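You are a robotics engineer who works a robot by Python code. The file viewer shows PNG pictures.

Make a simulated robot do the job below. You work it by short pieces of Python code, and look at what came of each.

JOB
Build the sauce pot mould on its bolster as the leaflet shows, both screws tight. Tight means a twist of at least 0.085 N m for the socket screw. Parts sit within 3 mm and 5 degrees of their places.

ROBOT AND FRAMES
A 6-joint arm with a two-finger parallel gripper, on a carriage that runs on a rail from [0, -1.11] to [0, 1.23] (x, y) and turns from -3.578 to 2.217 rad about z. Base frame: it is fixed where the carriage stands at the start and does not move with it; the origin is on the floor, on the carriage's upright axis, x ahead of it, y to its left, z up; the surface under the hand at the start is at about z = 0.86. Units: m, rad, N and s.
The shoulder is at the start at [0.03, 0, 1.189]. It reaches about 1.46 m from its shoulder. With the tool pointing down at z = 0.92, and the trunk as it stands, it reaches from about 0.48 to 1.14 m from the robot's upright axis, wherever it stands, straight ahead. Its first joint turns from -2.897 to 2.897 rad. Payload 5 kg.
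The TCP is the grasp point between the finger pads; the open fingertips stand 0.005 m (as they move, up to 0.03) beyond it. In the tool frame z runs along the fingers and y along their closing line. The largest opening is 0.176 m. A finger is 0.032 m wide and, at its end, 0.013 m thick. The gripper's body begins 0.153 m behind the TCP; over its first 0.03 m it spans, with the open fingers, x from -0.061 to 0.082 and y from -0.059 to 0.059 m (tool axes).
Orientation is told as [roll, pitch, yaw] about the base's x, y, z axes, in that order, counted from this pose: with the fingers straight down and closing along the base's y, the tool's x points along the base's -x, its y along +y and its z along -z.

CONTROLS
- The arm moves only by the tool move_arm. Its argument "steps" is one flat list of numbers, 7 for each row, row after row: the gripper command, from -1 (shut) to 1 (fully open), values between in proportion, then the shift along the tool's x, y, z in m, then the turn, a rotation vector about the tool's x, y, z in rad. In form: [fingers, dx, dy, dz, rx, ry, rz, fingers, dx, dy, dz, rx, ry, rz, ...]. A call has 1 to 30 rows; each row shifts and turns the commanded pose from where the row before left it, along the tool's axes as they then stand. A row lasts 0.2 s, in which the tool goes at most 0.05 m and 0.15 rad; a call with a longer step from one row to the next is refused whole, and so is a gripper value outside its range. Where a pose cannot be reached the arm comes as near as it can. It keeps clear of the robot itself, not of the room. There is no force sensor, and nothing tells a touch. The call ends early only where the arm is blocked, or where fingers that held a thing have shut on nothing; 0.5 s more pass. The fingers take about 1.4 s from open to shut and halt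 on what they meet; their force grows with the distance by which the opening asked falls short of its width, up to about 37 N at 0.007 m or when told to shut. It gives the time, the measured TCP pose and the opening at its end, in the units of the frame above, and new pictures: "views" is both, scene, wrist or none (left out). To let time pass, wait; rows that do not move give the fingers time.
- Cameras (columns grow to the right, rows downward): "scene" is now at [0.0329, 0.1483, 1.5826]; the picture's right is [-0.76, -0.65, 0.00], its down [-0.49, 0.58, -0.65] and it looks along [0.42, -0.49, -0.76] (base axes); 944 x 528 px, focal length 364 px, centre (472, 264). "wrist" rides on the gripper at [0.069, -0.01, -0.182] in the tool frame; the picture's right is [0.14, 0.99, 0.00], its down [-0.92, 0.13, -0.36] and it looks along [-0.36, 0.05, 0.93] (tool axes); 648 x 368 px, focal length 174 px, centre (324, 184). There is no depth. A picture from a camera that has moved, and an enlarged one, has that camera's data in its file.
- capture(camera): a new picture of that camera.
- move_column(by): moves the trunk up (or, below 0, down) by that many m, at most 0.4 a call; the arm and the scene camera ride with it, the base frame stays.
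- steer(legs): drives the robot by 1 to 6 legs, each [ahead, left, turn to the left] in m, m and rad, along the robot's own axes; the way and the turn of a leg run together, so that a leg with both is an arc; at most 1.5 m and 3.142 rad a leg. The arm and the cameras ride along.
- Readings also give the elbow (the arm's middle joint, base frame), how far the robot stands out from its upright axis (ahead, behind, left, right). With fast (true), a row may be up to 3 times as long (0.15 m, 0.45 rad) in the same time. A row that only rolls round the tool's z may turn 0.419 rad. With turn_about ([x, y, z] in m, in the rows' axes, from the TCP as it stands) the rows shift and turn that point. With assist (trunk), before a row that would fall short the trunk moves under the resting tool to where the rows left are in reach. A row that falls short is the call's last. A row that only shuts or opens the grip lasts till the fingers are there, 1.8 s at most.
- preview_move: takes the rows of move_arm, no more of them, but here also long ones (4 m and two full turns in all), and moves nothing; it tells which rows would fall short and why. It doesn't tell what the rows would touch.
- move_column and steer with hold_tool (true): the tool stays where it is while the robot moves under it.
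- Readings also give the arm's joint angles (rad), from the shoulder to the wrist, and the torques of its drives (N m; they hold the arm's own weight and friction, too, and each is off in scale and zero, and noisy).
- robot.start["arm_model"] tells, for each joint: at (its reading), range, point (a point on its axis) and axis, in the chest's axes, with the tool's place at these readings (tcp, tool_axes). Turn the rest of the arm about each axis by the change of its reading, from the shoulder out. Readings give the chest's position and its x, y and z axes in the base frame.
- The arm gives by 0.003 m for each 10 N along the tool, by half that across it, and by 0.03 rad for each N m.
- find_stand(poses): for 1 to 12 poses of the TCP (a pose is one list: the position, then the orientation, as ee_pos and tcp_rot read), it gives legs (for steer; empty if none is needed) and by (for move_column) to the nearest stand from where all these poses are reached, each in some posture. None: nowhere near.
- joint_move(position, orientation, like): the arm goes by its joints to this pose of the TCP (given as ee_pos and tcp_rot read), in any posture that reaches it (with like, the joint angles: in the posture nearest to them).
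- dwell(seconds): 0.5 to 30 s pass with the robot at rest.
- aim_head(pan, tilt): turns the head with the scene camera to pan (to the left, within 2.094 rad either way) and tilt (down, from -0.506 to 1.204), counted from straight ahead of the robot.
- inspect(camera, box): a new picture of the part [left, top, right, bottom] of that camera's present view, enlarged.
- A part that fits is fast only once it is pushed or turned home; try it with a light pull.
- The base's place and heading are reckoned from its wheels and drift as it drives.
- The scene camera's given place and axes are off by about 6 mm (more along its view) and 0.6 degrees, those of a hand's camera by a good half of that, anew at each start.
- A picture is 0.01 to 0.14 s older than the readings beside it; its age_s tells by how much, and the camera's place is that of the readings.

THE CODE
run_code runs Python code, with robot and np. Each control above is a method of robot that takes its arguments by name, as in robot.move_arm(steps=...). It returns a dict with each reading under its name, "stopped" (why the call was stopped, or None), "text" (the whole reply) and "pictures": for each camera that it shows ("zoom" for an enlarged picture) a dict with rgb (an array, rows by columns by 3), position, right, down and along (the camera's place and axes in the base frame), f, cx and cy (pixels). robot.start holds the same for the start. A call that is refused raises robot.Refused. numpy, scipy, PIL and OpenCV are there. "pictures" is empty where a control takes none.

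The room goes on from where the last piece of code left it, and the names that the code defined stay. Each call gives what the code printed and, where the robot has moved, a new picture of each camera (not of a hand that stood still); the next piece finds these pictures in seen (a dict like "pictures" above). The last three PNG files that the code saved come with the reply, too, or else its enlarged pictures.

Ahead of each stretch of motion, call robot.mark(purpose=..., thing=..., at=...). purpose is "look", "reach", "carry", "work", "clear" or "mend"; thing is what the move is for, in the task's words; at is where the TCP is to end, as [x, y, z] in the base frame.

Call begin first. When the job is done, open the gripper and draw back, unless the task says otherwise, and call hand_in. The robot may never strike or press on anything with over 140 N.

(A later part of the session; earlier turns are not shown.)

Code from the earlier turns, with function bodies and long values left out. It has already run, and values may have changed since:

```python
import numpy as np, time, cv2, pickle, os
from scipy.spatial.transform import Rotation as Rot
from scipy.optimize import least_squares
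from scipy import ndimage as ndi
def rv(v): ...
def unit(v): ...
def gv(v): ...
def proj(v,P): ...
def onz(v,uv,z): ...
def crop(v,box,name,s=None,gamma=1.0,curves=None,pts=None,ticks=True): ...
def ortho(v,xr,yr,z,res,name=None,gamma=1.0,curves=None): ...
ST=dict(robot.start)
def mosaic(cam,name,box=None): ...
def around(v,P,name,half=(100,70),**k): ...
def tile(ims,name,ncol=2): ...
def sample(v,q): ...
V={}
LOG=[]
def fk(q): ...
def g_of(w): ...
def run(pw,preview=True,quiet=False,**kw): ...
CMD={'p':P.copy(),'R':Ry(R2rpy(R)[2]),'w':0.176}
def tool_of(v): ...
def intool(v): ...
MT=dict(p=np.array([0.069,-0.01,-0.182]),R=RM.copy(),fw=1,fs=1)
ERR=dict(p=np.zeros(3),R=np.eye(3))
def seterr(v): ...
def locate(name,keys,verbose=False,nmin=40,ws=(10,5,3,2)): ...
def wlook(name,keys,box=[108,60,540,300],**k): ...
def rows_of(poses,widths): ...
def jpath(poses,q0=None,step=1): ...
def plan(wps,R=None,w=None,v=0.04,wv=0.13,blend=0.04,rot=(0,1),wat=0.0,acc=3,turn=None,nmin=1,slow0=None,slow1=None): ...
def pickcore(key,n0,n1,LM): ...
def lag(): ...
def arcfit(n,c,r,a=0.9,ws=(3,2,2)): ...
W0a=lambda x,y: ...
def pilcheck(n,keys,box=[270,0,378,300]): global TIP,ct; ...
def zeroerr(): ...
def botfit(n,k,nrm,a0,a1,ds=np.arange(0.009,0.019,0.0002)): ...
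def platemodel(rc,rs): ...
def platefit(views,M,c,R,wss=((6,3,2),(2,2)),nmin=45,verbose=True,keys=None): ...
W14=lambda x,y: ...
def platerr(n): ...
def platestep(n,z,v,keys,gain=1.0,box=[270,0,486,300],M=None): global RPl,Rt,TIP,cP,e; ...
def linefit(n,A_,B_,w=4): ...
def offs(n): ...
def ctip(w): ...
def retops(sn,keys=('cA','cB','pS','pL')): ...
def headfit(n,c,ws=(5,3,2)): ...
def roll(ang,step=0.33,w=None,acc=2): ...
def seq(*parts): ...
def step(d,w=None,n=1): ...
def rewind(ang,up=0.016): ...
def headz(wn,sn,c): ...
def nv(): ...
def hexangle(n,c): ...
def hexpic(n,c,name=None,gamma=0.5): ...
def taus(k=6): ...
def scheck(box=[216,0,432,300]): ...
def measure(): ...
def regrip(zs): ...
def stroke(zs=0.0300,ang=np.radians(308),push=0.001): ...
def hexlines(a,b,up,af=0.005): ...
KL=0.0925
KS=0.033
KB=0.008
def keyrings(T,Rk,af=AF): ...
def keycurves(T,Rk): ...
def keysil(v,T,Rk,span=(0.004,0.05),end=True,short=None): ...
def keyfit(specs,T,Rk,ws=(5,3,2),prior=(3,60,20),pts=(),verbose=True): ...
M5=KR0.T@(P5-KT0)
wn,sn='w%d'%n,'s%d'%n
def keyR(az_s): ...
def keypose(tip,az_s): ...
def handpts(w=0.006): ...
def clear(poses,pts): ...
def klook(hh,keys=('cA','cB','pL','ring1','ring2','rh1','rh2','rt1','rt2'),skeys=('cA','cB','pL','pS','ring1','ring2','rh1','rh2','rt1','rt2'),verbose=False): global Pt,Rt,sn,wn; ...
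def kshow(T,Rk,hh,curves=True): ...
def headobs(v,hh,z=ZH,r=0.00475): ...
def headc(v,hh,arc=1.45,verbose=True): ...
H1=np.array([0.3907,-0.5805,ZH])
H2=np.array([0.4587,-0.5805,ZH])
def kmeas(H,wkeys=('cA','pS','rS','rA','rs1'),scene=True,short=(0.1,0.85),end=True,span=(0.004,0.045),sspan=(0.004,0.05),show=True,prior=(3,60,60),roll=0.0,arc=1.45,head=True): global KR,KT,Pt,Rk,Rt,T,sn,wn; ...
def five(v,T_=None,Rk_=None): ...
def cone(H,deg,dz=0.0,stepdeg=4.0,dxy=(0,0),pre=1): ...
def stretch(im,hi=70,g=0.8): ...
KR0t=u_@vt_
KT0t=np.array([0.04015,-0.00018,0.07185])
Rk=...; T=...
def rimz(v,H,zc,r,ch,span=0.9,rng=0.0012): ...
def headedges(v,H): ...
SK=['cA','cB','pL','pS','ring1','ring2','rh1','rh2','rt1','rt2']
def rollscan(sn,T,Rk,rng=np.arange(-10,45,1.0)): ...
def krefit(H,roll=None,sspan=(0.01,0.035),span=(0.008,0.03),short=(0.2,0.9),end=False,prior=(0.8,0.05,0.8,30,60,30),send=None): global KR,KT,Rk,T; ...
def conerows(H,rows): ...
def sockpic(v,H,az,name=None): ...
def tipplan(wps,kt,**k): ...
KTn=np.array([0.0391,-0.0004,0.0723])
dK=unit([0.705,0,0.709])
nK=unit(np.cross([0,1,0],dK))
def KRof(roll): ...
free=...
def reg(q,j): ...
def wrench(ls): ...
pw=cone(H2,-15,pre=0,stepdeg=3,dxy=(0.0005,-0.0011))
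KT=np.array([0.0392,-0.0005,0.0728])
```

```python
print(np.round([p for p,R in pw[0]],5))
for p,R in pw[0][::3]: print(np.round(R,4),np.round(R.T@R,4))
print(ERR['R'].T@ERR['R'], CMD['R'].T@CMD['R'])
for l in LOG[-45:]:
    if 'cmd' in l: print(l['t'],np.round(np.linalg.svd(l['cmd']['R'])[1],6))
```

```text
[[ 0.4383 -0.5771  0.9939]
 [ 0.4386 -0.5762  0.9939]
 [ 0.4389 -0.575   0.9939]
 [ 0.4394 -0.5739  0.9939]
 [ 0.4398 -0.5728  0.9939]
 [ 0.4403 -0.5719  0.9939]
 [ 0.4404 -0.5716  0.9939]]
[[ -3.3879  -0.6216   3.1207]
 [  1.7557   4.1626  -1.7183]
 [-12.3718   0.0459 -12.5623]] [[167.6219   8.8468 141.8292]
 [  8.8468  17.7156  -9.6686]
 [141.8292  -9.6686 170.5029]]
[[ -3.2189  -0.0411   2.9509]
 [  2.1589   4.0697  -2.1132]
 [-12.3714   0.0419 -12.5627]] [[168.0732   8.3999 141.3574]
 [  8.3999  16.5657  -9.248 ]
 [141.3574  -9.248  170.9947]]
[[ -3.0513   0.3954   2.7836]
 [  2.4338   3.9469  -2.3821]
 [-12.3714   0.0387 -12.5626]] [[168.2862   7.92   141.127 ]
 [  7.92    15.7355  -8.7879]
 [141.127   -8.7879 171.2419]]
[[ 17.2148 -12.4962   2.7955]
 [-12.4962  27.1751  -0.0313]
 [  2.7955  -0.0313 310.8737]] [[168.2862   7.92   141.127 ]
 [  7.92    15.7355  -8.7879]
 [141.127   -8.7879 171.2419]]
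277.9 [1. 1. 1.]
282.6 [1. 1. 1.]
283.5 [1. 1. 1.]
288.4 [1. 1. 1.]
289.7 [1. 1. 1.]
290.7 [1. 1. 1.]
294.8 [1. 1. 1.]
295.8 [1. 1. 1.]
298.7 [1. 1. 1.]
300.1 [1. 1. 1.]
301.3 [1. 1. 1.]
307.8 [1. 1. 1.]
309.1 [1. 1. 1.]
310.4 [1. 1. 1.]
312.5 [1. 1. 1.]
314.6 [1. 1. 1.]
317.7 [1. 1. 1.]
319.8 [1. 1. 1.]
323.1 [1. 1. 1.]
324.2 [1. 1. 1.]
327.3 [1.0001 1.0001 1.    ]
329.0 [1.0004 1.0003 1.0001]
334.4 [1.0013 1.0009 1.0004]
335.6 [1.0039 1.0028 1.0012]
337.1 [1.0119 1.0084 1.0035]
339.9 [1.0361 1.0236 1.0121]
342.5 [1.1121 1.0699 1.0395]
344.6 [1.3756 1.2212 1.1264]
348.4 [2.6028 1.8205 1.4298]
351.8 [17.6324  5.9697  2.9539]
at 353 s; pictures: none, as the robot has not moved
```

```python
def orth(R):
    u,s,vt=np.linalg.svd(R); return u@vt
def rows_of(poses,widths):
    p,R=CMD['p'],orth(CMD['R']); rows=[]
    for (q,Q),w in zip(poses,widths):
        assert abs(Q.T@Q-np.eye(3)).max()<1e-3
        Q=orth(Q); rows.append((np.round([g_of(w),*(R.T@(q-p)),*Rot.from_matrix(R.T@Q).as_rotvec()],8)+0.0).tolist()); p,R=q,Q
    return rows
_run0=run
def run(pw,**k): return _run0(([(np.array(p,float),orth(R)) if abs(R.T@R-np.eye(3)).max()<1e-3 else None for p,R in pw[0]],pw[1]),**k)
MT['R']=orth(MT['R'])
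P_,R_,J_=fk(ST['joint angles']); R_=orth(R_)
CMD['p']=0.5*(P_+np.array(ST['ee_pos']))-np.array([-0.0005,0.0003,-0.0008]); CMD['R']=rv(-np.array([-0.001,-0.006,0.003]))@R_
V[wn]['R']=orth(V[wn]['R']); seterr(wn); Pt,Rt=tool_of(wn)
# search the key's slide and roll
best=[]
for sl in np.arange(0.002,0.016,0.0005):
    for ro in np.arange(10,45,1.5):
        for dn in (-0.002,-0.001,0,0.001,0.002):
            kr=KRof(ro); kt=KTn-dK*sl+nK*dn; K=keyrings(Pt+Rt@kt,Rt@kr).mean(1); C=np.vstack([K[1:-1],np.linspace(K[-2],K[-1],8)])
            best.append((sample(sn,proj(sn,C)).mean(),sl,ro,dn))
best.sort(); print(best[:5])
vt=intool(wn); print('five on axis',[ (sl,np.round(proj(vt,KTn-dK*sl+KRof(25)@M5),1)) for sl in (0,0.005,0.007,0.009)])
tile([stretch(around(wn,Pt+Rt@(KTn-dK*0.054),None,half=(40,60),s=6),110),stretch(around('w105',tool_of('w105')[0]+tool_of('w105')[1]@(KTn-dK*0.054),None,half=(40,60),s=6),110)],'a.png')
tile([sockpic(wn,H2,115.3),sockpic(wn,H1,117.8)],'c.png')
```

```text
seen tool [ 435.98 -551.45  993.04] [ 0.0009 -0.7798 -0.4055] | seen-cmd [-1.43  1.22 -0.8 ] [ 0.9 -6.1  1.5] | seen-read [-0.93  0.92  0.  ] [ 1.6  0.2 -1. ]
[(np.float32(20.100794), np.float64(0.002), np.float64(32.5), -0.002), (np.float32(21.043901), np.float64(0.002), np.float64(31.0), -0.002), (np.float32(21.276855), np.float64(0.002), np.float64(29.5), -0.002), (np.float32(21.527193), np.float64(0.0025), np.float64(32.5), -0.002), (np.float32(22.254557), np.float64(0.0025), np.float64(28.0), -0.002)]
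five on axis [(0, array([1939.4,  993.3])), (0.005, array([1937., 1014.])), (0.007, array([1936.1, 1022.3])), (0.009, array([1935.1, 1030.8]))]
at 353 s; pictures: a.png, c.png
```

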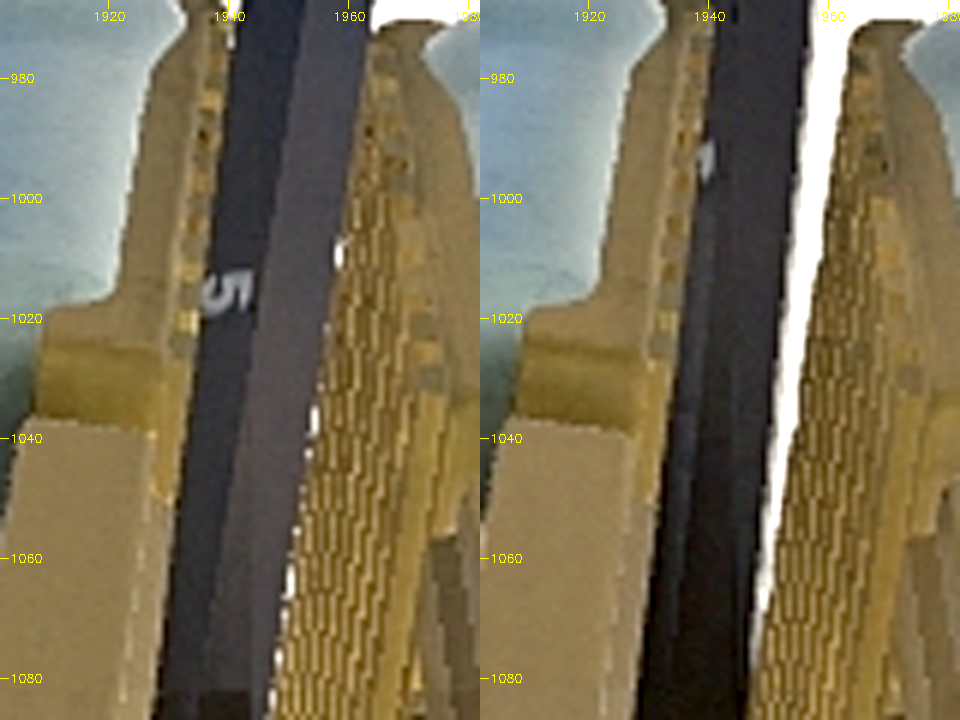

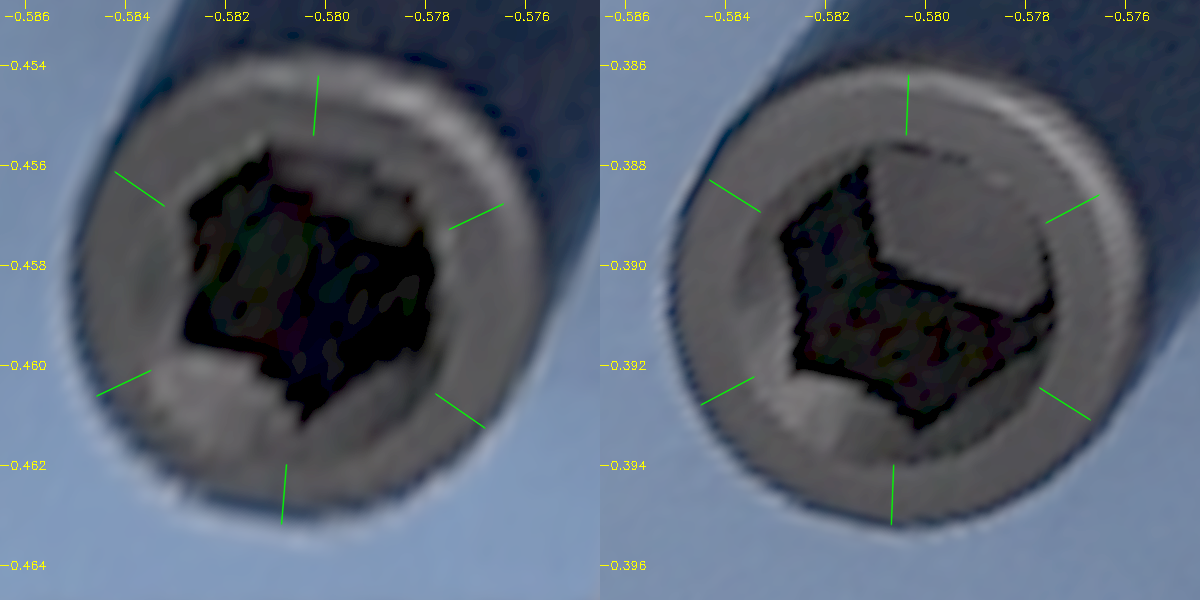

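```python
def sockaz(v,H,D=0.0034,verbose=True):
    cam=V[v]['p']; far=unit((H-cam)[:2]); best=[]
    t=np.linspace(-0.42,0.42,9)
    for az in np.arange(0,60,1.0):
        sc=0; cnt=0
        for k in range(6):
            a=np.radians(az+30+60*k); nr=np.array([np.cos(a),np.sin(a),0]); tg=np.array([-nr[1],nr[0],0])
            if nr[:2]@far<0.1: continue
            C=H+[0,0,-D]+nr*0.00253+np.outer(t,tg)*0.0029
            top=onz(v,proj(v,C-nr*0.0004),H[2]); ok=np.linalg.norm((top-H)[:,:2],axis=1)<0.0027
            if ok.sum()<3: continue
            C=C[ok]; offs_=np.arange(-0.0005,0.00051,0.0001)
            X=C[None]+offs_[:,None,None]*nr
            g=(sample(v,proj(v,X-nr*0.00018))-sample(v,proj(v,X+nr*0.00018))).mean(-1)
            sc+=g.sum(1).max(); cnt+=ok.sum()
        best.append(sc/max(cnt,1))
    b=ndi.gaussian_filter1d(np.array(best),2.5,mode='wrap'); return int(b.argmax()),round(float(b.max()),1)
print('h1',[(v,sockaz(v,H1)) for v in ('w83','w84','w86','w87','w94','w101','w102','w103','w104','w105','w106')])
print('h2',[(v,sockaz(v,H2)) for v in ('w83','w84','w86','w98','w106')])
KT=KTn-dK*0.0054; KR=KRof(28)
T,Rk=Pt+Rt@KT,Rt@KR
q5=np.array([1939.6,1015.5])
T,Rk=keyfit([(wn,dict(span=(0.022,0.032),end=False)),(sn,dict(span=(0.012,0.036),short=(0.15,0.9),end=False))],T,Rk,prior=(3,3,3,60,100,60),ws=(6,4,3,2),pts=[(wn,M5,q5),(sn,np.array([KS,-KL,0]),np.array([2724.8,1237.3]))])
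KT=Rt.T@(T-Pt); KR=orth(Rt.T@Rk); print('key in tool',np.round(KT*1e3,2),KR[:,1],'roll',round(np.degrees(np.arctan2(KR[:,0]@unit([1,0,-1]),KR[1,0])),1),'az',round(np.degrees(np.arctan2(Rk[1,0],Rk[0,0])),1))
cor=np.array([-0.016,0,ctip(0.0056)]); print('depth of key axis in the pad corner',np.cross(KT-cor,KR[:,1])[1]*1e3, 'was',np.cross(KT0t-cor,KR0t[:,1])[1]*1e3)
kshow(T,Rk,T)
```

```text
h1 [('w83', (30, 21.8)), ('w84', (27, 8.9)), ('w86', (27, 10.3)), ('w87', (33, 14.9)), ('w94', (20, 11.3)), ('w101', (5, 21.2)), ('w102', (5, 12.4)), ('w103', (5, 13.0)), ('w104', (6, 16.2)), ('w105', (6, 12.1)), ('w106', (7, 15.1))]
h2 [('w83', (30, 19.2)), ('w84', (31, 13.3)), ('w86', (31, 13.7)), ('w98', (28, 7.6)), ('w106', (59, 6.1))]
key tip [ 457.5  -559.06  918.64] d [-0.0235  0.0314 -0.9992] s [-0.154  0.988  0.035] med px 0.31 91 x [  1.76   0.9   -0.62  17.59 -70.76 -32.05]
key in tool [36.13  1.44 68.92] [0.7268 0.0189 0.6866] roll 32.0 az 98.8
depth of key axis in the pad corner -5.7828997287113975 was -8.252764733972302
at 353 s; pictures: a.png
```

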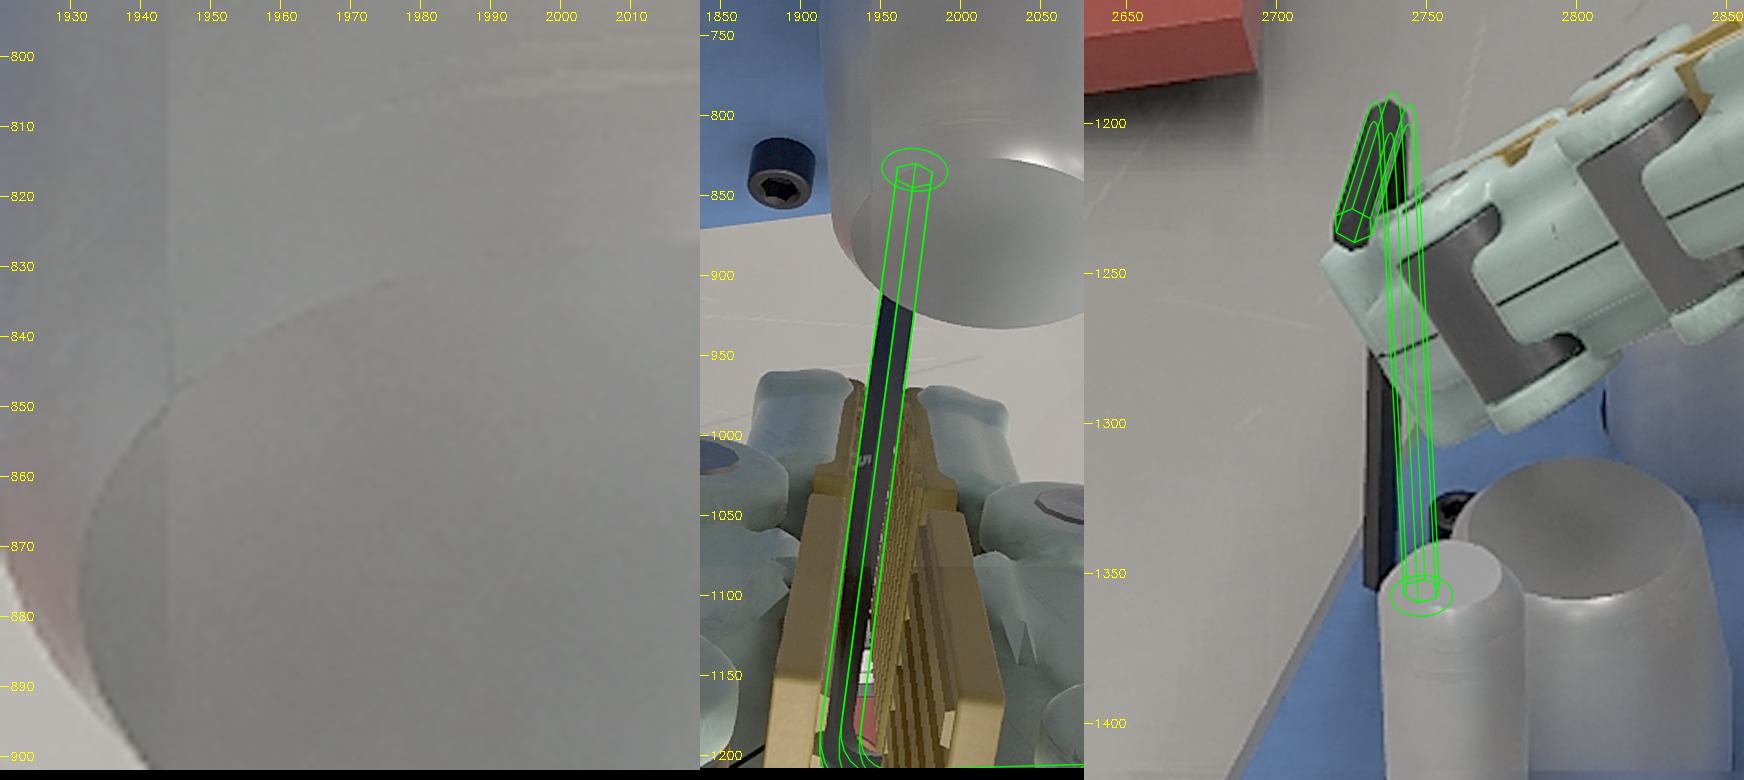

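```python
pts=[(wn,M5,q5),(sn,np.array([KS,-KL,0]),np.array([2724.8,1237.3])),(sn,np.zeros(3),np.array([2735.0,1352.5]))]
T0_,R0_=Pt+Rt@(KTn-dK*0.0054),Rt@KRof(28)
def f_(x):
    T,Rk=T0_+R0_@x[:3]*1e-3,R0_@rv(x[3:]*1e-3); kt=Rt.T@(T-Pt); kd=Rt.T@Rk[:,1]
    return np.concatenate([(proj(v,T+Rk@m)-q) for v,m,q in pts]+[[kt[1]*2e3,kd[1]*200],x[3:]/500,[proj(sn,T-Rk[:,1]*(KL-KB))[0]-2738.5]])
s_=least_squares(f_,np.zeros(6)); print(s_.x,np.round(s_.fun,1)); T,Rk=T0_+R0_@s_.x[:3]*1e-3,R0_@rv(s_.x[3:]*1e-3)
T,Rk=keyfit([(wn,dict(span=(0.022,0.032),end=False)),(sn,dict(span=(0.008,0.03),short=(0.15,0.9),end=False))],T,Rk,prior=(3,3,3,60,100,60),ws=(3,2,2),pts=pts[:1])
def kstate(H=None):
    global KT,KR
    KT=Rt.T@(T-Pt); KR=orth(Rt.T@Rk); nn=unit(np.cross([0,1,0],KR[:,1]))
    print('key in tool',np.round(KT*1e3,2),KR[:,1],'roll',round(np.degrees(np.arctan2(KR[:,0]@nn,KR[1,0])),1),'az',round(np.degrees(np.arctan2(Rk[1,0],Rk[0,0])),1),'depth in pad corner',round(-np.cross(KT-cor,KR[:,1])[1]*1e3,1),'grip from tip',round((KT-cor)@KR[:,1]*1e3,1))
kstate(); kshow(T,Rk,T)
```

```text
[ -2.347    2.9263  -7.2431 -38.9713 -81.8946  11.1063] [-1.3  0.8 -0.5  2.8  2.  -1.   1.9  2.  -0.1 -0.2  0.  -1.1]
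key tip [ 465.49 -561.77  916.32] d [ 0.0533  0.0133 -0.9985] s [-0.148  0.989  0.005] med px 0.13 108 x [  0.63   0.31  -1.16 -18.14  18.08 -15.18]
key in tool [31.77  2.09 76.48] [0.671  0.0326 0.7407] roll 31.7 az 98.5 depth in pad corner 2.6 grip from tip 68.3
at 353 s; pictures: a.png
```

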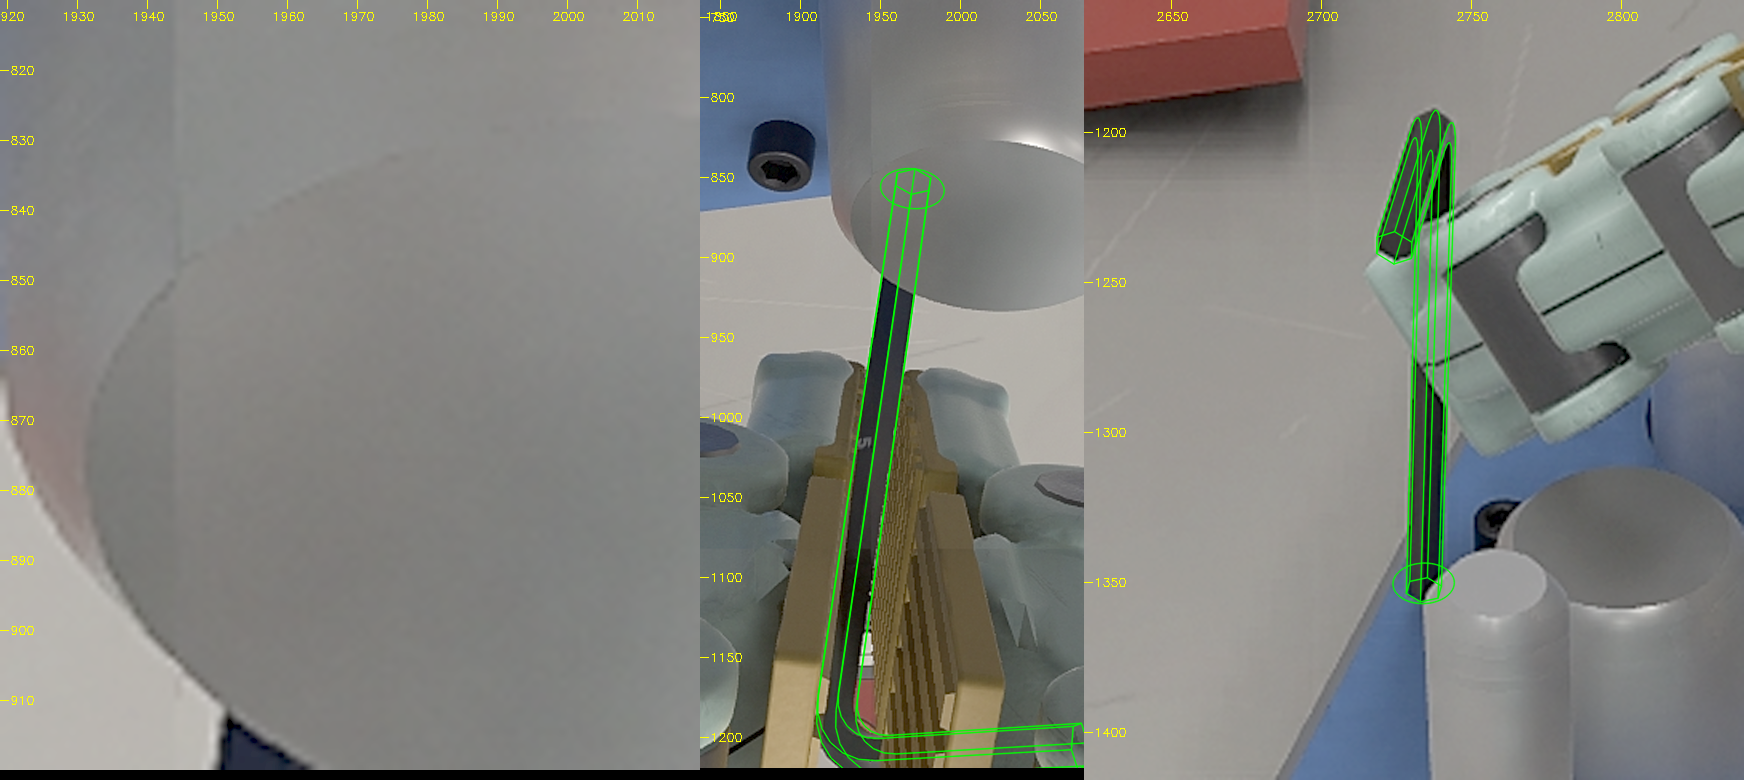

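```python
KTw=np.array([0.591,-0.443,0.8739])
def laypose(dz=0.0):
    R=orth(np.eye(3)@KR.T); return KTw+[0,0,dz]-R@KT,R
Pl,Rl=laypose(0.018); print(Pl,Rl)
def fingerpts(w):
    c=ctip(w); pts=[[x,s*(w/2+y),c] for x in (-0.016,0.016) for s in (-1,1) for y in (0,0.013)]
    pts+=[[x,s*(w/2+0.018+0.013*np.cos(a)),c-0.046+0.013*np.sin(a)] for x in (-0.017,0.017) for s in (-1,1) for a in np.linspace(-0.5,2,6)]
    return np.array(pts)
for w in (0.0056,0.0125):
    X=laypose()[0]+fingerpts(w)@Rl.T; print(w,X[np.argsort(X[:,2])[:4]])
ERRl=dict(p=np.array([0.001,-0.0008,-0.0002]),R=rv(np.array([-0.001,-0.0055,-0.001])))
wps=[CMD['p']+[0,0,0.075],[0.52,-0.54,1.06],np.r_[Pl[:2],Pl[2]+0.08],Pl-ERRl['p']]
pw=plan(wps,R=ERRl['R'].T@Rl,v=0.022,wv=0.12,rot=(0.18,0.88),slow0=(0.01,0.005),slow1=(0.012,0.008),blend=0.045)
print(len(pw[0])); Q=jpath(pw[0],step=2); kp=keyrings(KT,KR).mean(1); kp=np.vstack([kp,KT-np.outer([0.02,0.04],KR[:,1])])
print(np.round(clear(pw[0],handpts()).min(0),3),np.round(clear(pw[0],kp).min(0),3))
print(np.round([P+R@KT for P,R in pw[0]][::2],3))
print(robot.preview_move(steps=[float(x) for r in rows_of(pw[0][:30],pw[1][:30]) for x in r])['text'])
print([np.round(Pl-Rl[:,2]*d,3) for d in (0.15,0.25,0.35,0.45)])
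```

```text
[ 0.606  -0.521   0.9153] [[ 0.3701  0.8509 -0.3727]
 [ 0.671   0.0326  0.7407]
 [ 0.6425 -0.5243 -0.5589]]
0.0056 [[ 0.6032 -0.5108  0.8633]
 [ 0.5921 -0.5112  0.8701]
 [ 0.5874 -0.5114  0.8731]
 [ 0.6261 -0.537   0.876 ]]
0.0125 [[ 0.6058 -0.5101  0.8611]
 [ 0.5948 -0.5105  0.8679]
 [ 0.6288 -0.5363  0.8737]
 [ 0.6342 -0.5397  0.874 ]]
28
[ 0.437 -0.553  0.996] [ 0.19  0.65  0.    2.26  2.12  0.63 -2.86]
[ 0.437 -0.553  1.006] [ 0.19  0.63  0.    2.26  2.1   0.62 -2.83]
[ 0.438 -0.553  1.037] [ 0.19  0.58  0.    2.25  2.03  0.59 -2.74]
[ 0.461 -0.549  1.064] [ 0.1   0.51  0.    2.18  1.8   0.39 -2.32]
[ 0.487 -0.545  1.063] [ 0.    0.51  0.    2.06  0.92  0.26 -1.21]
[ 0.509 -0.541  1.058] [-0.07  0.56  0.    1.91  0.2   0.43 -0.3 ]
[ 0.528 -0.538  1.05 ] [-0.13  0.63  0.    1.74  0.02  0.7   0.05]
[ 0.546 -0.534  1.04 ] [-0.16  0.73  0.    1.55 -0.02  0.98  0.24]
[ 0.562 -0.531  1.028] [-0.17  0.85  0.    1.35 -0.01  1.26  0.39]
[ 0.578 -0.527  1.015] [-0.18  0.98  0.    1.13  0.03  1.53  0.53]
[ 0.593 -0.524  0.998] [-0.17  1.13  0.    0.9   0.08  1.8   0.68]
[ 0.603 -0.521  0.973] [-0.15  1.31  0.    0.64  0.17  2.06  0.85]
[ 0.605 -0.52   0.938] [-0.14  1.44  0.    0.46  0.24  2.2   0.96]
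[ 0.605 -0.52   0.919] [-0.14  1.46  0.    0.44  0.23  2.19  0.96]
[0.02  0.091 0.009 0.035 0.089 0.021] [0.052 0.114 0.028 0.053 0.133 0.033]
[[ 0.466 -0.563  0.919]
 [ 0.466 -0.563  0.93 ]
 [ 0.468 -0.563  0.96 ]
 [ 0.482 -0.555  0.984]
 [ 0.495 -0.543  0.981]
 [ 0.506 -0.529  0.976]
 [ 0.516 -0.514  0.972]
 [ 0.526 -0.499  0.968]
 [ 0.538 -0.484  0.964]
 [ 0.553 -0.469  0.962]
 [ 0.57  -0.456  0.956]
 [ 0.584 -0.446  0.943]
 [ 0.59  -0.442  0.914]
 [ 0.59  -0.442  0.895]]
would fall short: row 24 (row 24: joint 5 at its end (1 is at the shoulder); short by 0.015 m and 0.105 rad; no clear posture reaches the last pose from here; it does with the tool turned by [-0.192, -0.349, -0.332] rad about the base axes; with assist the robot looks for a place from which the rows are in reach)
[array([ 0.662, -0.632,  0.999]), array([ 0.699, -0.706,  1.055]), array([ 0.736, -0.78 ,  1.111]), array([ 0.774, -0.854,  1.167])]
at 353 s; pictures: scene, wrist
```

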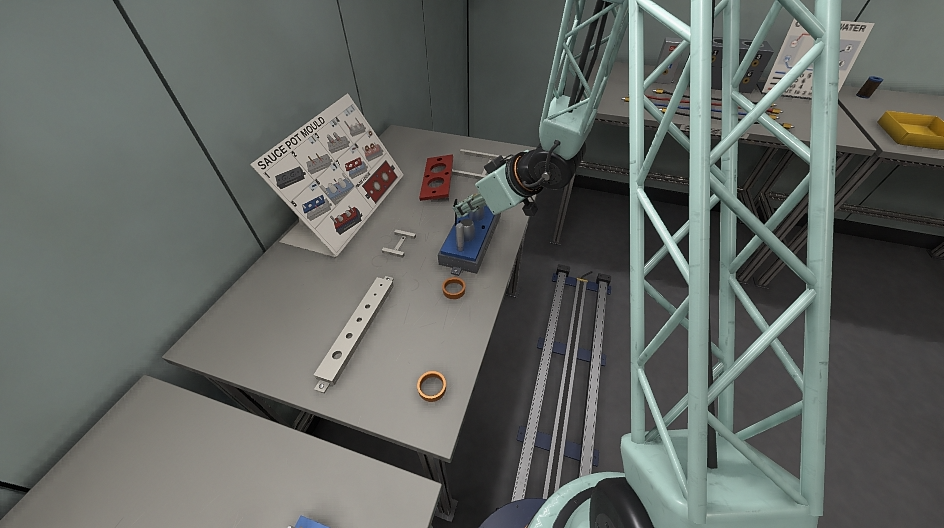

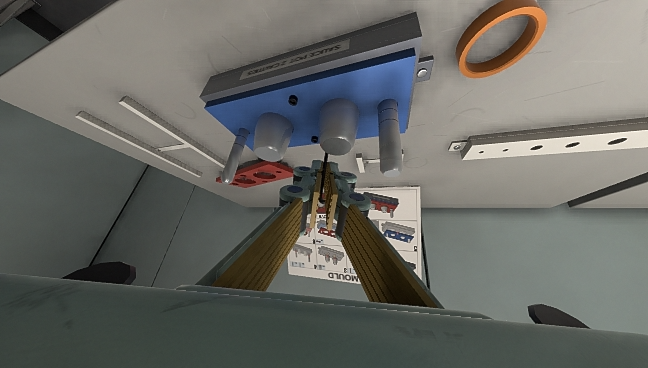

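```python
ERR.update(p=np.array([-0.001,0.0005,-0.0008]),R=rv(np.array([-0.001,-0.006,0.002])))
pw=plan([CMD['p']+[0.002,-0.003,0.03],[0.452,-0.575,1.05]],turn=[0,0,np.radians(36)],v=0.014,wv=0.09,rot=(0.2,1.0),slow0=(0.006,0.004),blend=0.025)
jpath(pw[0],step=2); print(np.round(clear(pw[0],handpts()).min(0),3),np.round(clear(pw[0],kp).min(0),3))
rows=np.array(rows_of(*pw)); print(abs(rows[:,1:4]).max(),abs(rows[:,4:]).max())
robot.mark(purpose='mend',thing='hex key',at=[0.603,-0.521,0.90])
run(pw)
n=nv(); wn,sn='w%d'%n,'s%d'%n
wlook(wn,['cA','cB','pS','pL','ring1','rS','rA','rs1'],box=[0,0,540,240]); mosaic('scene',sn,[300,120,600,410]); locate(sn,SK); Pt,Rt=tool_of(wn)
T,Rk=keyfit([(wn,dict(span=(0.004,0.032),end=True)),(sn,dict(span=(0.004,0.03),short=(0.15,0.8),end=True))],Pt+Rt@KT,Rt@KR,prior=(3,3,3,60,100,60),ws=(5,3,2,2)); kstate(); kshow(T,Rk,T)
print(sockaz(wn,H1),sockaz(wn,H2)); tile([sockpic(wn,H1,5),sockpic(wn,H2,0)],'c.png')
```

```text
[ 0.438 -0.553  0.995] [ 0.19  0.65  0.    2.26  2.12  0.63 -2.86]
[ 0.438 -0.554  1.004] [ 0.19  0.63  0.    2.26  2.1   0.62 -2.83]
[ 0.441 -0.558  1.02 ] [ 0.23  0.63  0.    2.18  1.81  0.64 -2.68]
[ 0.444 -0.562  1.03 ] [ 0.25  0.64  0.    2.09  1.51  0.7  -2.54]
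[ 0.447 -0.568  1.04 ] [ 0.27  0.67  0.    1.99  1.27  0.8  -2.45]
[ 0.451 -0.574  1.048] [ 0.27  0.69  0.    1.9   1.13  0.88 -2.4 ]
[0.02  0.081 0.008 0.035 0.31  0.104] [0.052 0.114 0.028 0.053 0.282 0.059]
0.00708089 0.06149726
t 355.6 cmd [ 0.452 -0.575  1.05 ] [-0.0036 -0.7746  0.2245] | ee-cmd mm [-0.5  2.5 -0.7] fk-cmd [-0.   2.  -2.1] mrad [ 3.3 -6.6  0.2] w 0.0056 stop None
   q [0.274, 0.693, 0.0, 1.892, 1.124, 0.894, -2.4] tau [-3.85, -86.4, 1.0, -21.52, 1.24, 1.52, -0.92] trunk [-0.156, 0.194]
w107 landmarks {'cA': 0.2, 'cB': 0.28, 'pS': 0.1, 'pL': 0.11, 'ring1': 0.02, 'rS': 0.14, 'rA': 0.08, 'rs1': 0.09} [-0.58 -0.7   0.04  0.22 -1.02 -0.79]
seen tool [ 451.27 -573.57 1048.8 ] [-0.0011 -0.7822  0.2219] | seen-cmd [-0.73  1.43 -1.2 ] [ 3.5 -7.1 -0.9] | seen-read [-0.46 -0.81  0.22] [ 0.2 -1.  -0.8]
s107 landmarks {'cA': 0.09, 'cB': 0.02, 'pL': 0.04, 'pS': 0.13, 'ring1': 0.01, 'ring2': 0.03, 'rh1': 0.05, 'rh2': 0.03, 'rt1': 0.02, 'rt2': 0.03} [-0.   -0.03  0.01 -0.06  0.    0.01]
key tip [ 481.31 -565.34  972.45] d [ 0.025   0.0334 -0.9991] s [-0.69   0.724  0.007] med px 0.08 117 x [-0.37 -0.33  0.51 14.79 13.25 -3.41]
key in tool [31.74  1.5  76.09] [0.6817 0.0278 0.7311] roll 30.9 az 133.6 depth in pad corner 1.9 grip from tip 68.0
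(6, 28.4) (0, 13.9)
at 356 s; pictures: scene, wrist, a.png, c.png
```

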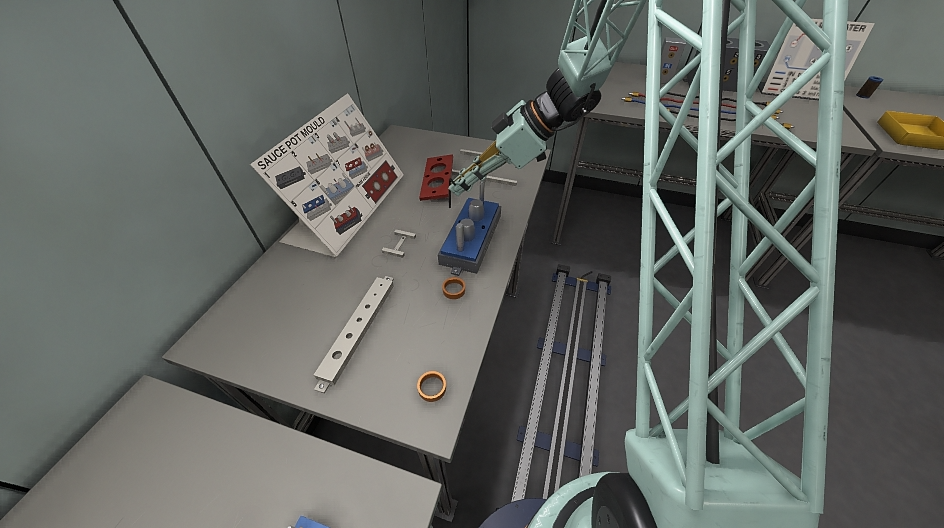

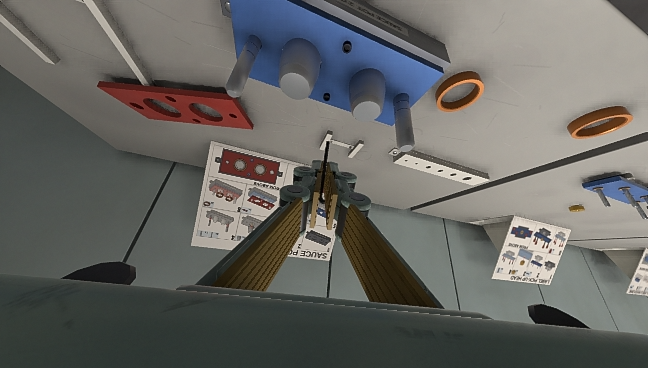

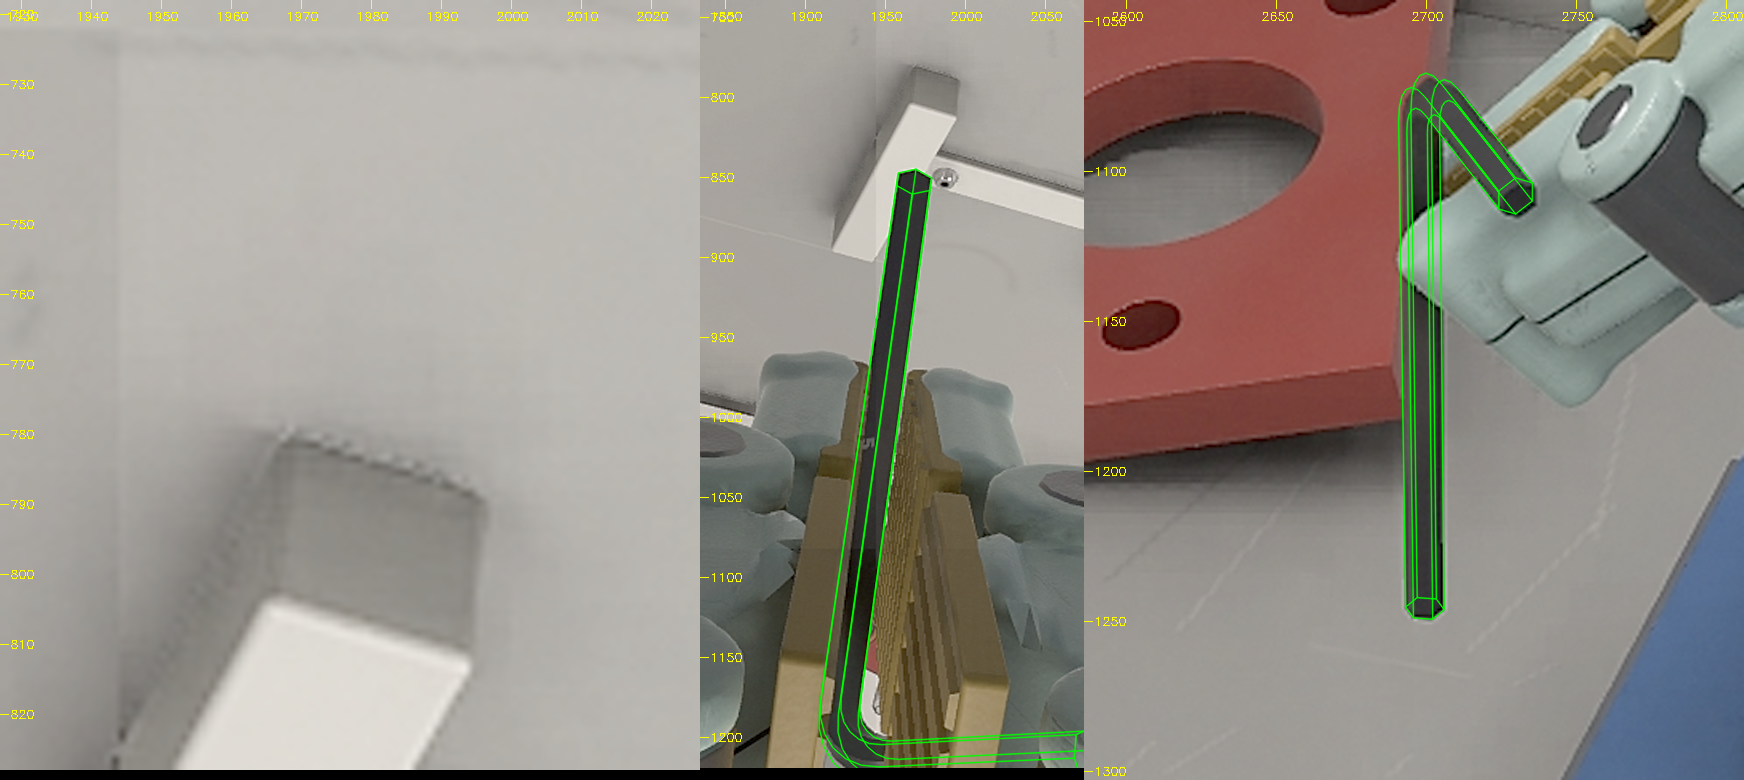

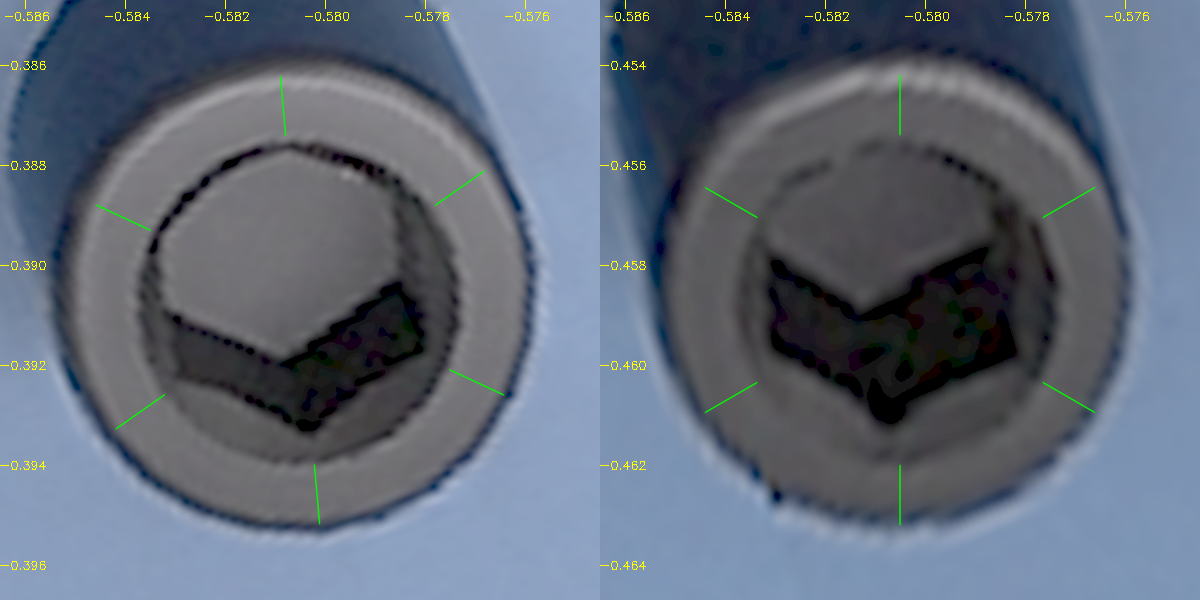

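```python
def shift(a,b,box):
    x0,y0,x1,y1=box; A=V[a]['img'][y0:y1,x0:x1].astype(np.float32); B=V[b]['img'][y0:y1,x0:x1].astype(np.float32)
    f=lambda I:cv2.GaussianBlur((I[...,0]-I[...,2])/(I.sum(-1)+15),(0,0),1.2)
    M=np.eye(2,3,dtype=np.float32); c,M=cv2.findTransformECC(f(A),f(B),M,cv2.MOTION_TRANSLATION,(3,100,1e-6),None,1); return M[0,2]
for v in ['w%d'%i for i in (86,87,89,90,91,92,93,94,95,96,97,98,99,100,101,102,103,104,105,106,107)]:
    l=shift('w87',v,(1885,1005,1925,1110)); r=shift('w87',v,(1982,1030,2035,1130))
    print(v,V[v]['t'],V[v]['st']['width'],'left %.2f right %.2f gap change mm %.2f'%(l,r,(r-l)*0.168))
tile([stretch(crop(v,[1890,940,2010,1080],None,s=3,ticks=False),170) for v in ('w87','w92','w93','w94','w96','w97','w98','w102','w105','w107')],'a.png',5)
```

```text
w86 301.3 0.0058 left 0.16 right -0.07 gap change mm -0.04
w87 307.8 0.0058 left 0.00 right 0.00 gap change mm 0.00
w89 310.4 0.0058 left -0.07 right -0.12 gap change mm -0.01
w90 312.5 0.0058 left -0.15 right 0.14 gap change mm 0.05
w91 314.6 0.0058 left -0.27 right 0.37 gap change mm 0.11
w92 317.7 0.0058 left -0.58 right 0.83 gap change mm 0.24
w93 319.8 0.0056 left 1.00 right -1.18 gap change mm -0.37
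w94 323.1 0.0056 left 1.03 right -0.75 gap change mm -0.30
w95 324.2 0.0056 left 0.98 right -0.95 gap change mm -0.33
w96 327.3 0.0056 left 0.97 right -0.80 gap change mm -0.30
w97 329.0 0.0056 left 1.14 right -1.28 gap change mm -0.41
w98 334.4 0.0056 left 1.31 right -1.46 gap change mm -0.47
w99 335.6 0.0056 left 1.29 right -1.45 gap change mm -0.46
w100 337.1 0.0056 left 1.37 right -1.57 gap change mm -0.49
w101 339.9 0.0056 left 1.20 right -1.02 gap change mm -0.37
w102 342.5 0.0056 left 0.93 right -0.48 gap change mm -0.24
w103 344.6 0.0056 left 0.71 right -1.01 gap change mm -0.29
w104 345.6 0.0056 left 0.77 right -1.11 gap change mm -0.31
w105 348.4 0.0056 left 0.65 right -0.81 gap change mm -0.24
w106 352.8 0.0056 left 0.71 right -0.44 gap change mm -0.19
w107 355.6 0.0056 left 0.81 right -0.76 gap change mm -0.27
at 356 s; pictures: a.png
```

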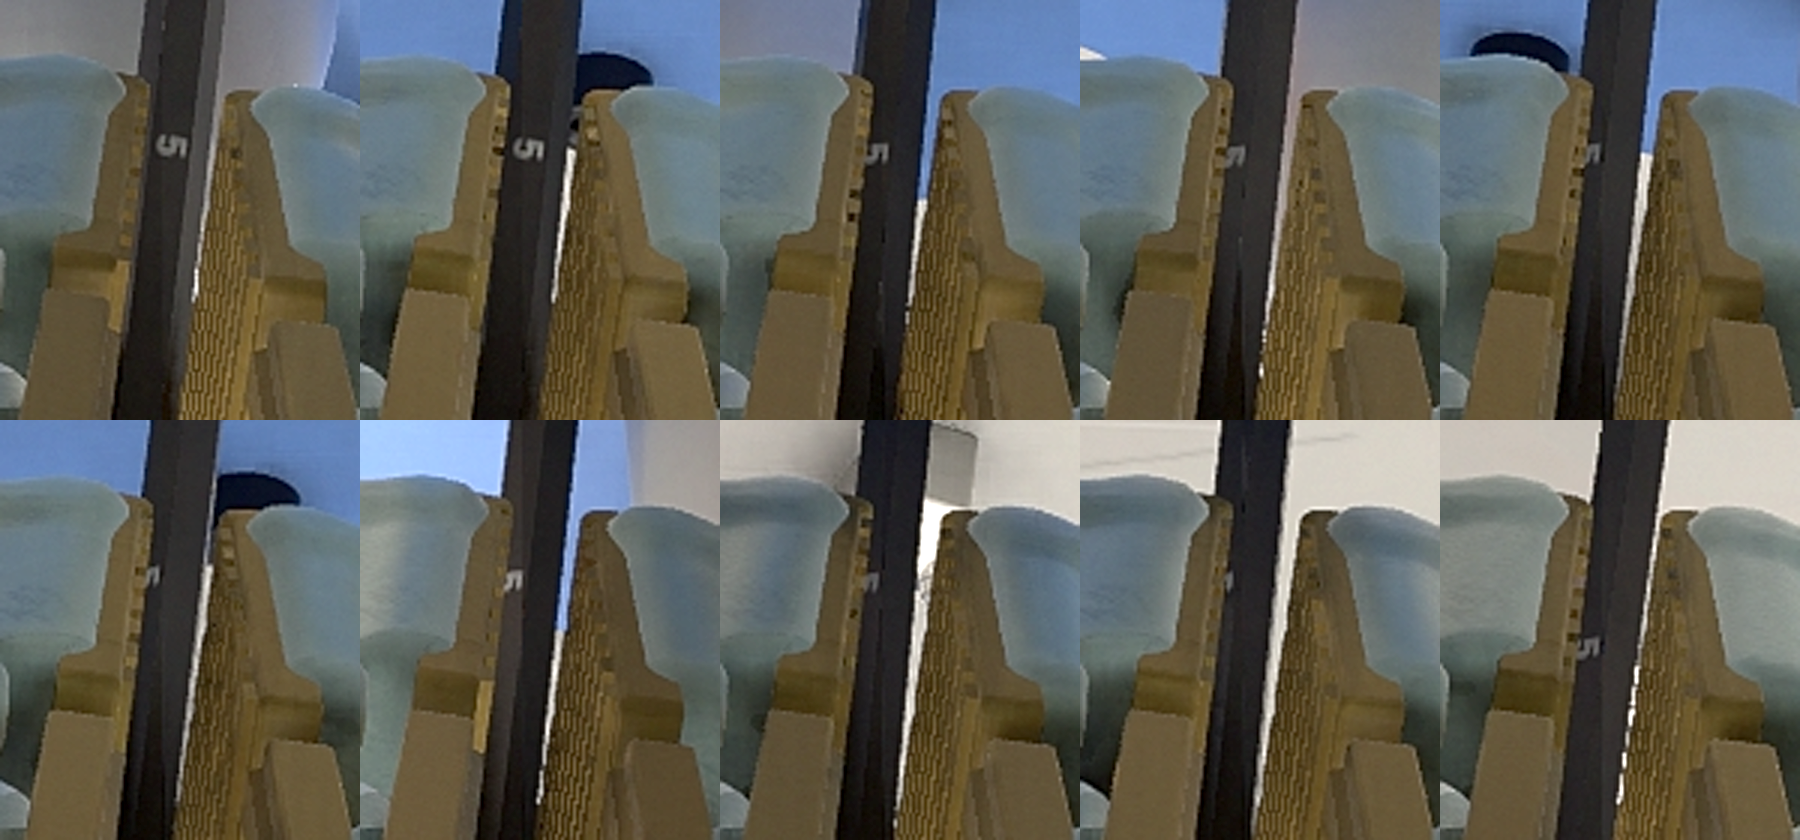

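```python
print('bar edge',onz('w85',[[1985.5,945],[1987,925]],0.8625),'rail end',onz('w85',[[1881,876],[1887,838]],0.8713))
ortho('w107',[0.57,0.66],[-0.56,-0.43],0.8713,0.00015,'a.png',gamma=0.8)
ortho('w84',[0.57,0.66],[-0.56,-0.43],0.8625,0.00015,'b.png',gamma=0.8)
KTw=np.array([0.5875,-0.4445,0.8741]); PHI=12
def laypose(dz=0.0,phi=None):
    nn=unit(np.cross([0,1,0],KR[:,1])); ro=np.arctan2(KR[:,0]@nn,KR[1,0])
    R=orth(rv(np.array([0,-(ro-np.radians(PHI if phi is None else phi)),0]))@KR.T); return KTw+[0,0,dz]-R@KT,R
Pl,Rl=laypose(0.012); print(Pl,Rl)
wps=[[0.53,-0.55,1.05],np.r_[Pl[:2],Pl[2]+0.08],Pl-ERRl['p']]
pw=plan(wps,R=ERRl['R'].T@Rl,v=0.022,wv=0.125,rot=(0.0,0.85),slow1=(0.012,0.008),blend=0.045)
print(len(pw[0])); Q=jpath(pw[0],step=2); kp=keyrings(KT,KR).mean(1); kp=np.vstack([kp,KT-np.outer([0.02,0.04],KR[:,1])])
print(np.round(clear(pw[0],handpts()).min(0),3),np.round(clear(pw[0],kp).min(0),3))
print(robot.preview_move(steps=[float(x) for r in rows_of(pw[0][:30],pw[1][:30]) for x in r])['text'])
```

```text
bar edge [[ 0.6083 -0.4698  0.8625]
 [ 0.6083 -0.4643  0.8625]] rail end [[ 0.5826 -0.4609  0.8713]
 [ 0.5827 -0.4503  0.8713]]
[ 0.5941 -0.5218  0.914 ] [[ 0.1334  0.9778 -0.1616]
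 [ 0.6817  0.0278  0.7311]
 [ 0.7194 -0.2077 -0.6629]]
25
[ 0.455 -0.574  1.05 ] [ 0.26  0.69  0.    1.89  1.11  0.88 -2.35]
[ 0.474 -0.568  1.05 ] [ 0.21  0.66  0.    1.87  1.02  0.8  -2.09]
[ 0.495 -0.561  1.05 ] [ 0.13  0.65  0.    1.82  0.83  0.75 -1.66]
[ 0.514 -0.555  1.047] [ 0.06  0.66  0.    1.75  0.61  0.78 -1.21]
[ 0.53  -0.549  1.042] [ 0.01  0.7   0.    1.65  0.43  0.87 -0.81]
[ 0.545 -0.543  1.035] [-0.04  0.76  0.    1.54  0.31  1.01 -0.48]
[ 0.558 -0.537  1.025] [-0.07  0.83  0.    1.41  0.25  1.18 -0.21]
[ 0.571 -0.532  1.013] [-0.09  0.91  0.    1.28  0.23  1.36  0.02]
[ 0.582 -0.527  0.998] [-0.1   1.01  0.    1.14  0.23  1.53  0.24]
[ 0.59  -0.523  0.979] [-0.09  1.11  0.    1.    0.27  1.69  0.45]
[ 0.594 -0.521  0.952] [-0.08  1.22  0.    0.87  0.32  1.84  0.66]
[ 0.593 -0.521  0.925] [-0.08  1.25  0.    0.86  0.32  1.82  0.65]
[ 0.593 -0.521  0.914] [-0.08  1.26  0.    0.86  0.32  1.81  0.65]
[0.074 0.083 0.063 0.069 0.127 0.021] [0.092 0.12  0.048 0.065 0.14  0.027]
every row is in reach
at 356 s; pictures: scene, wrist, a.png, b.png
```

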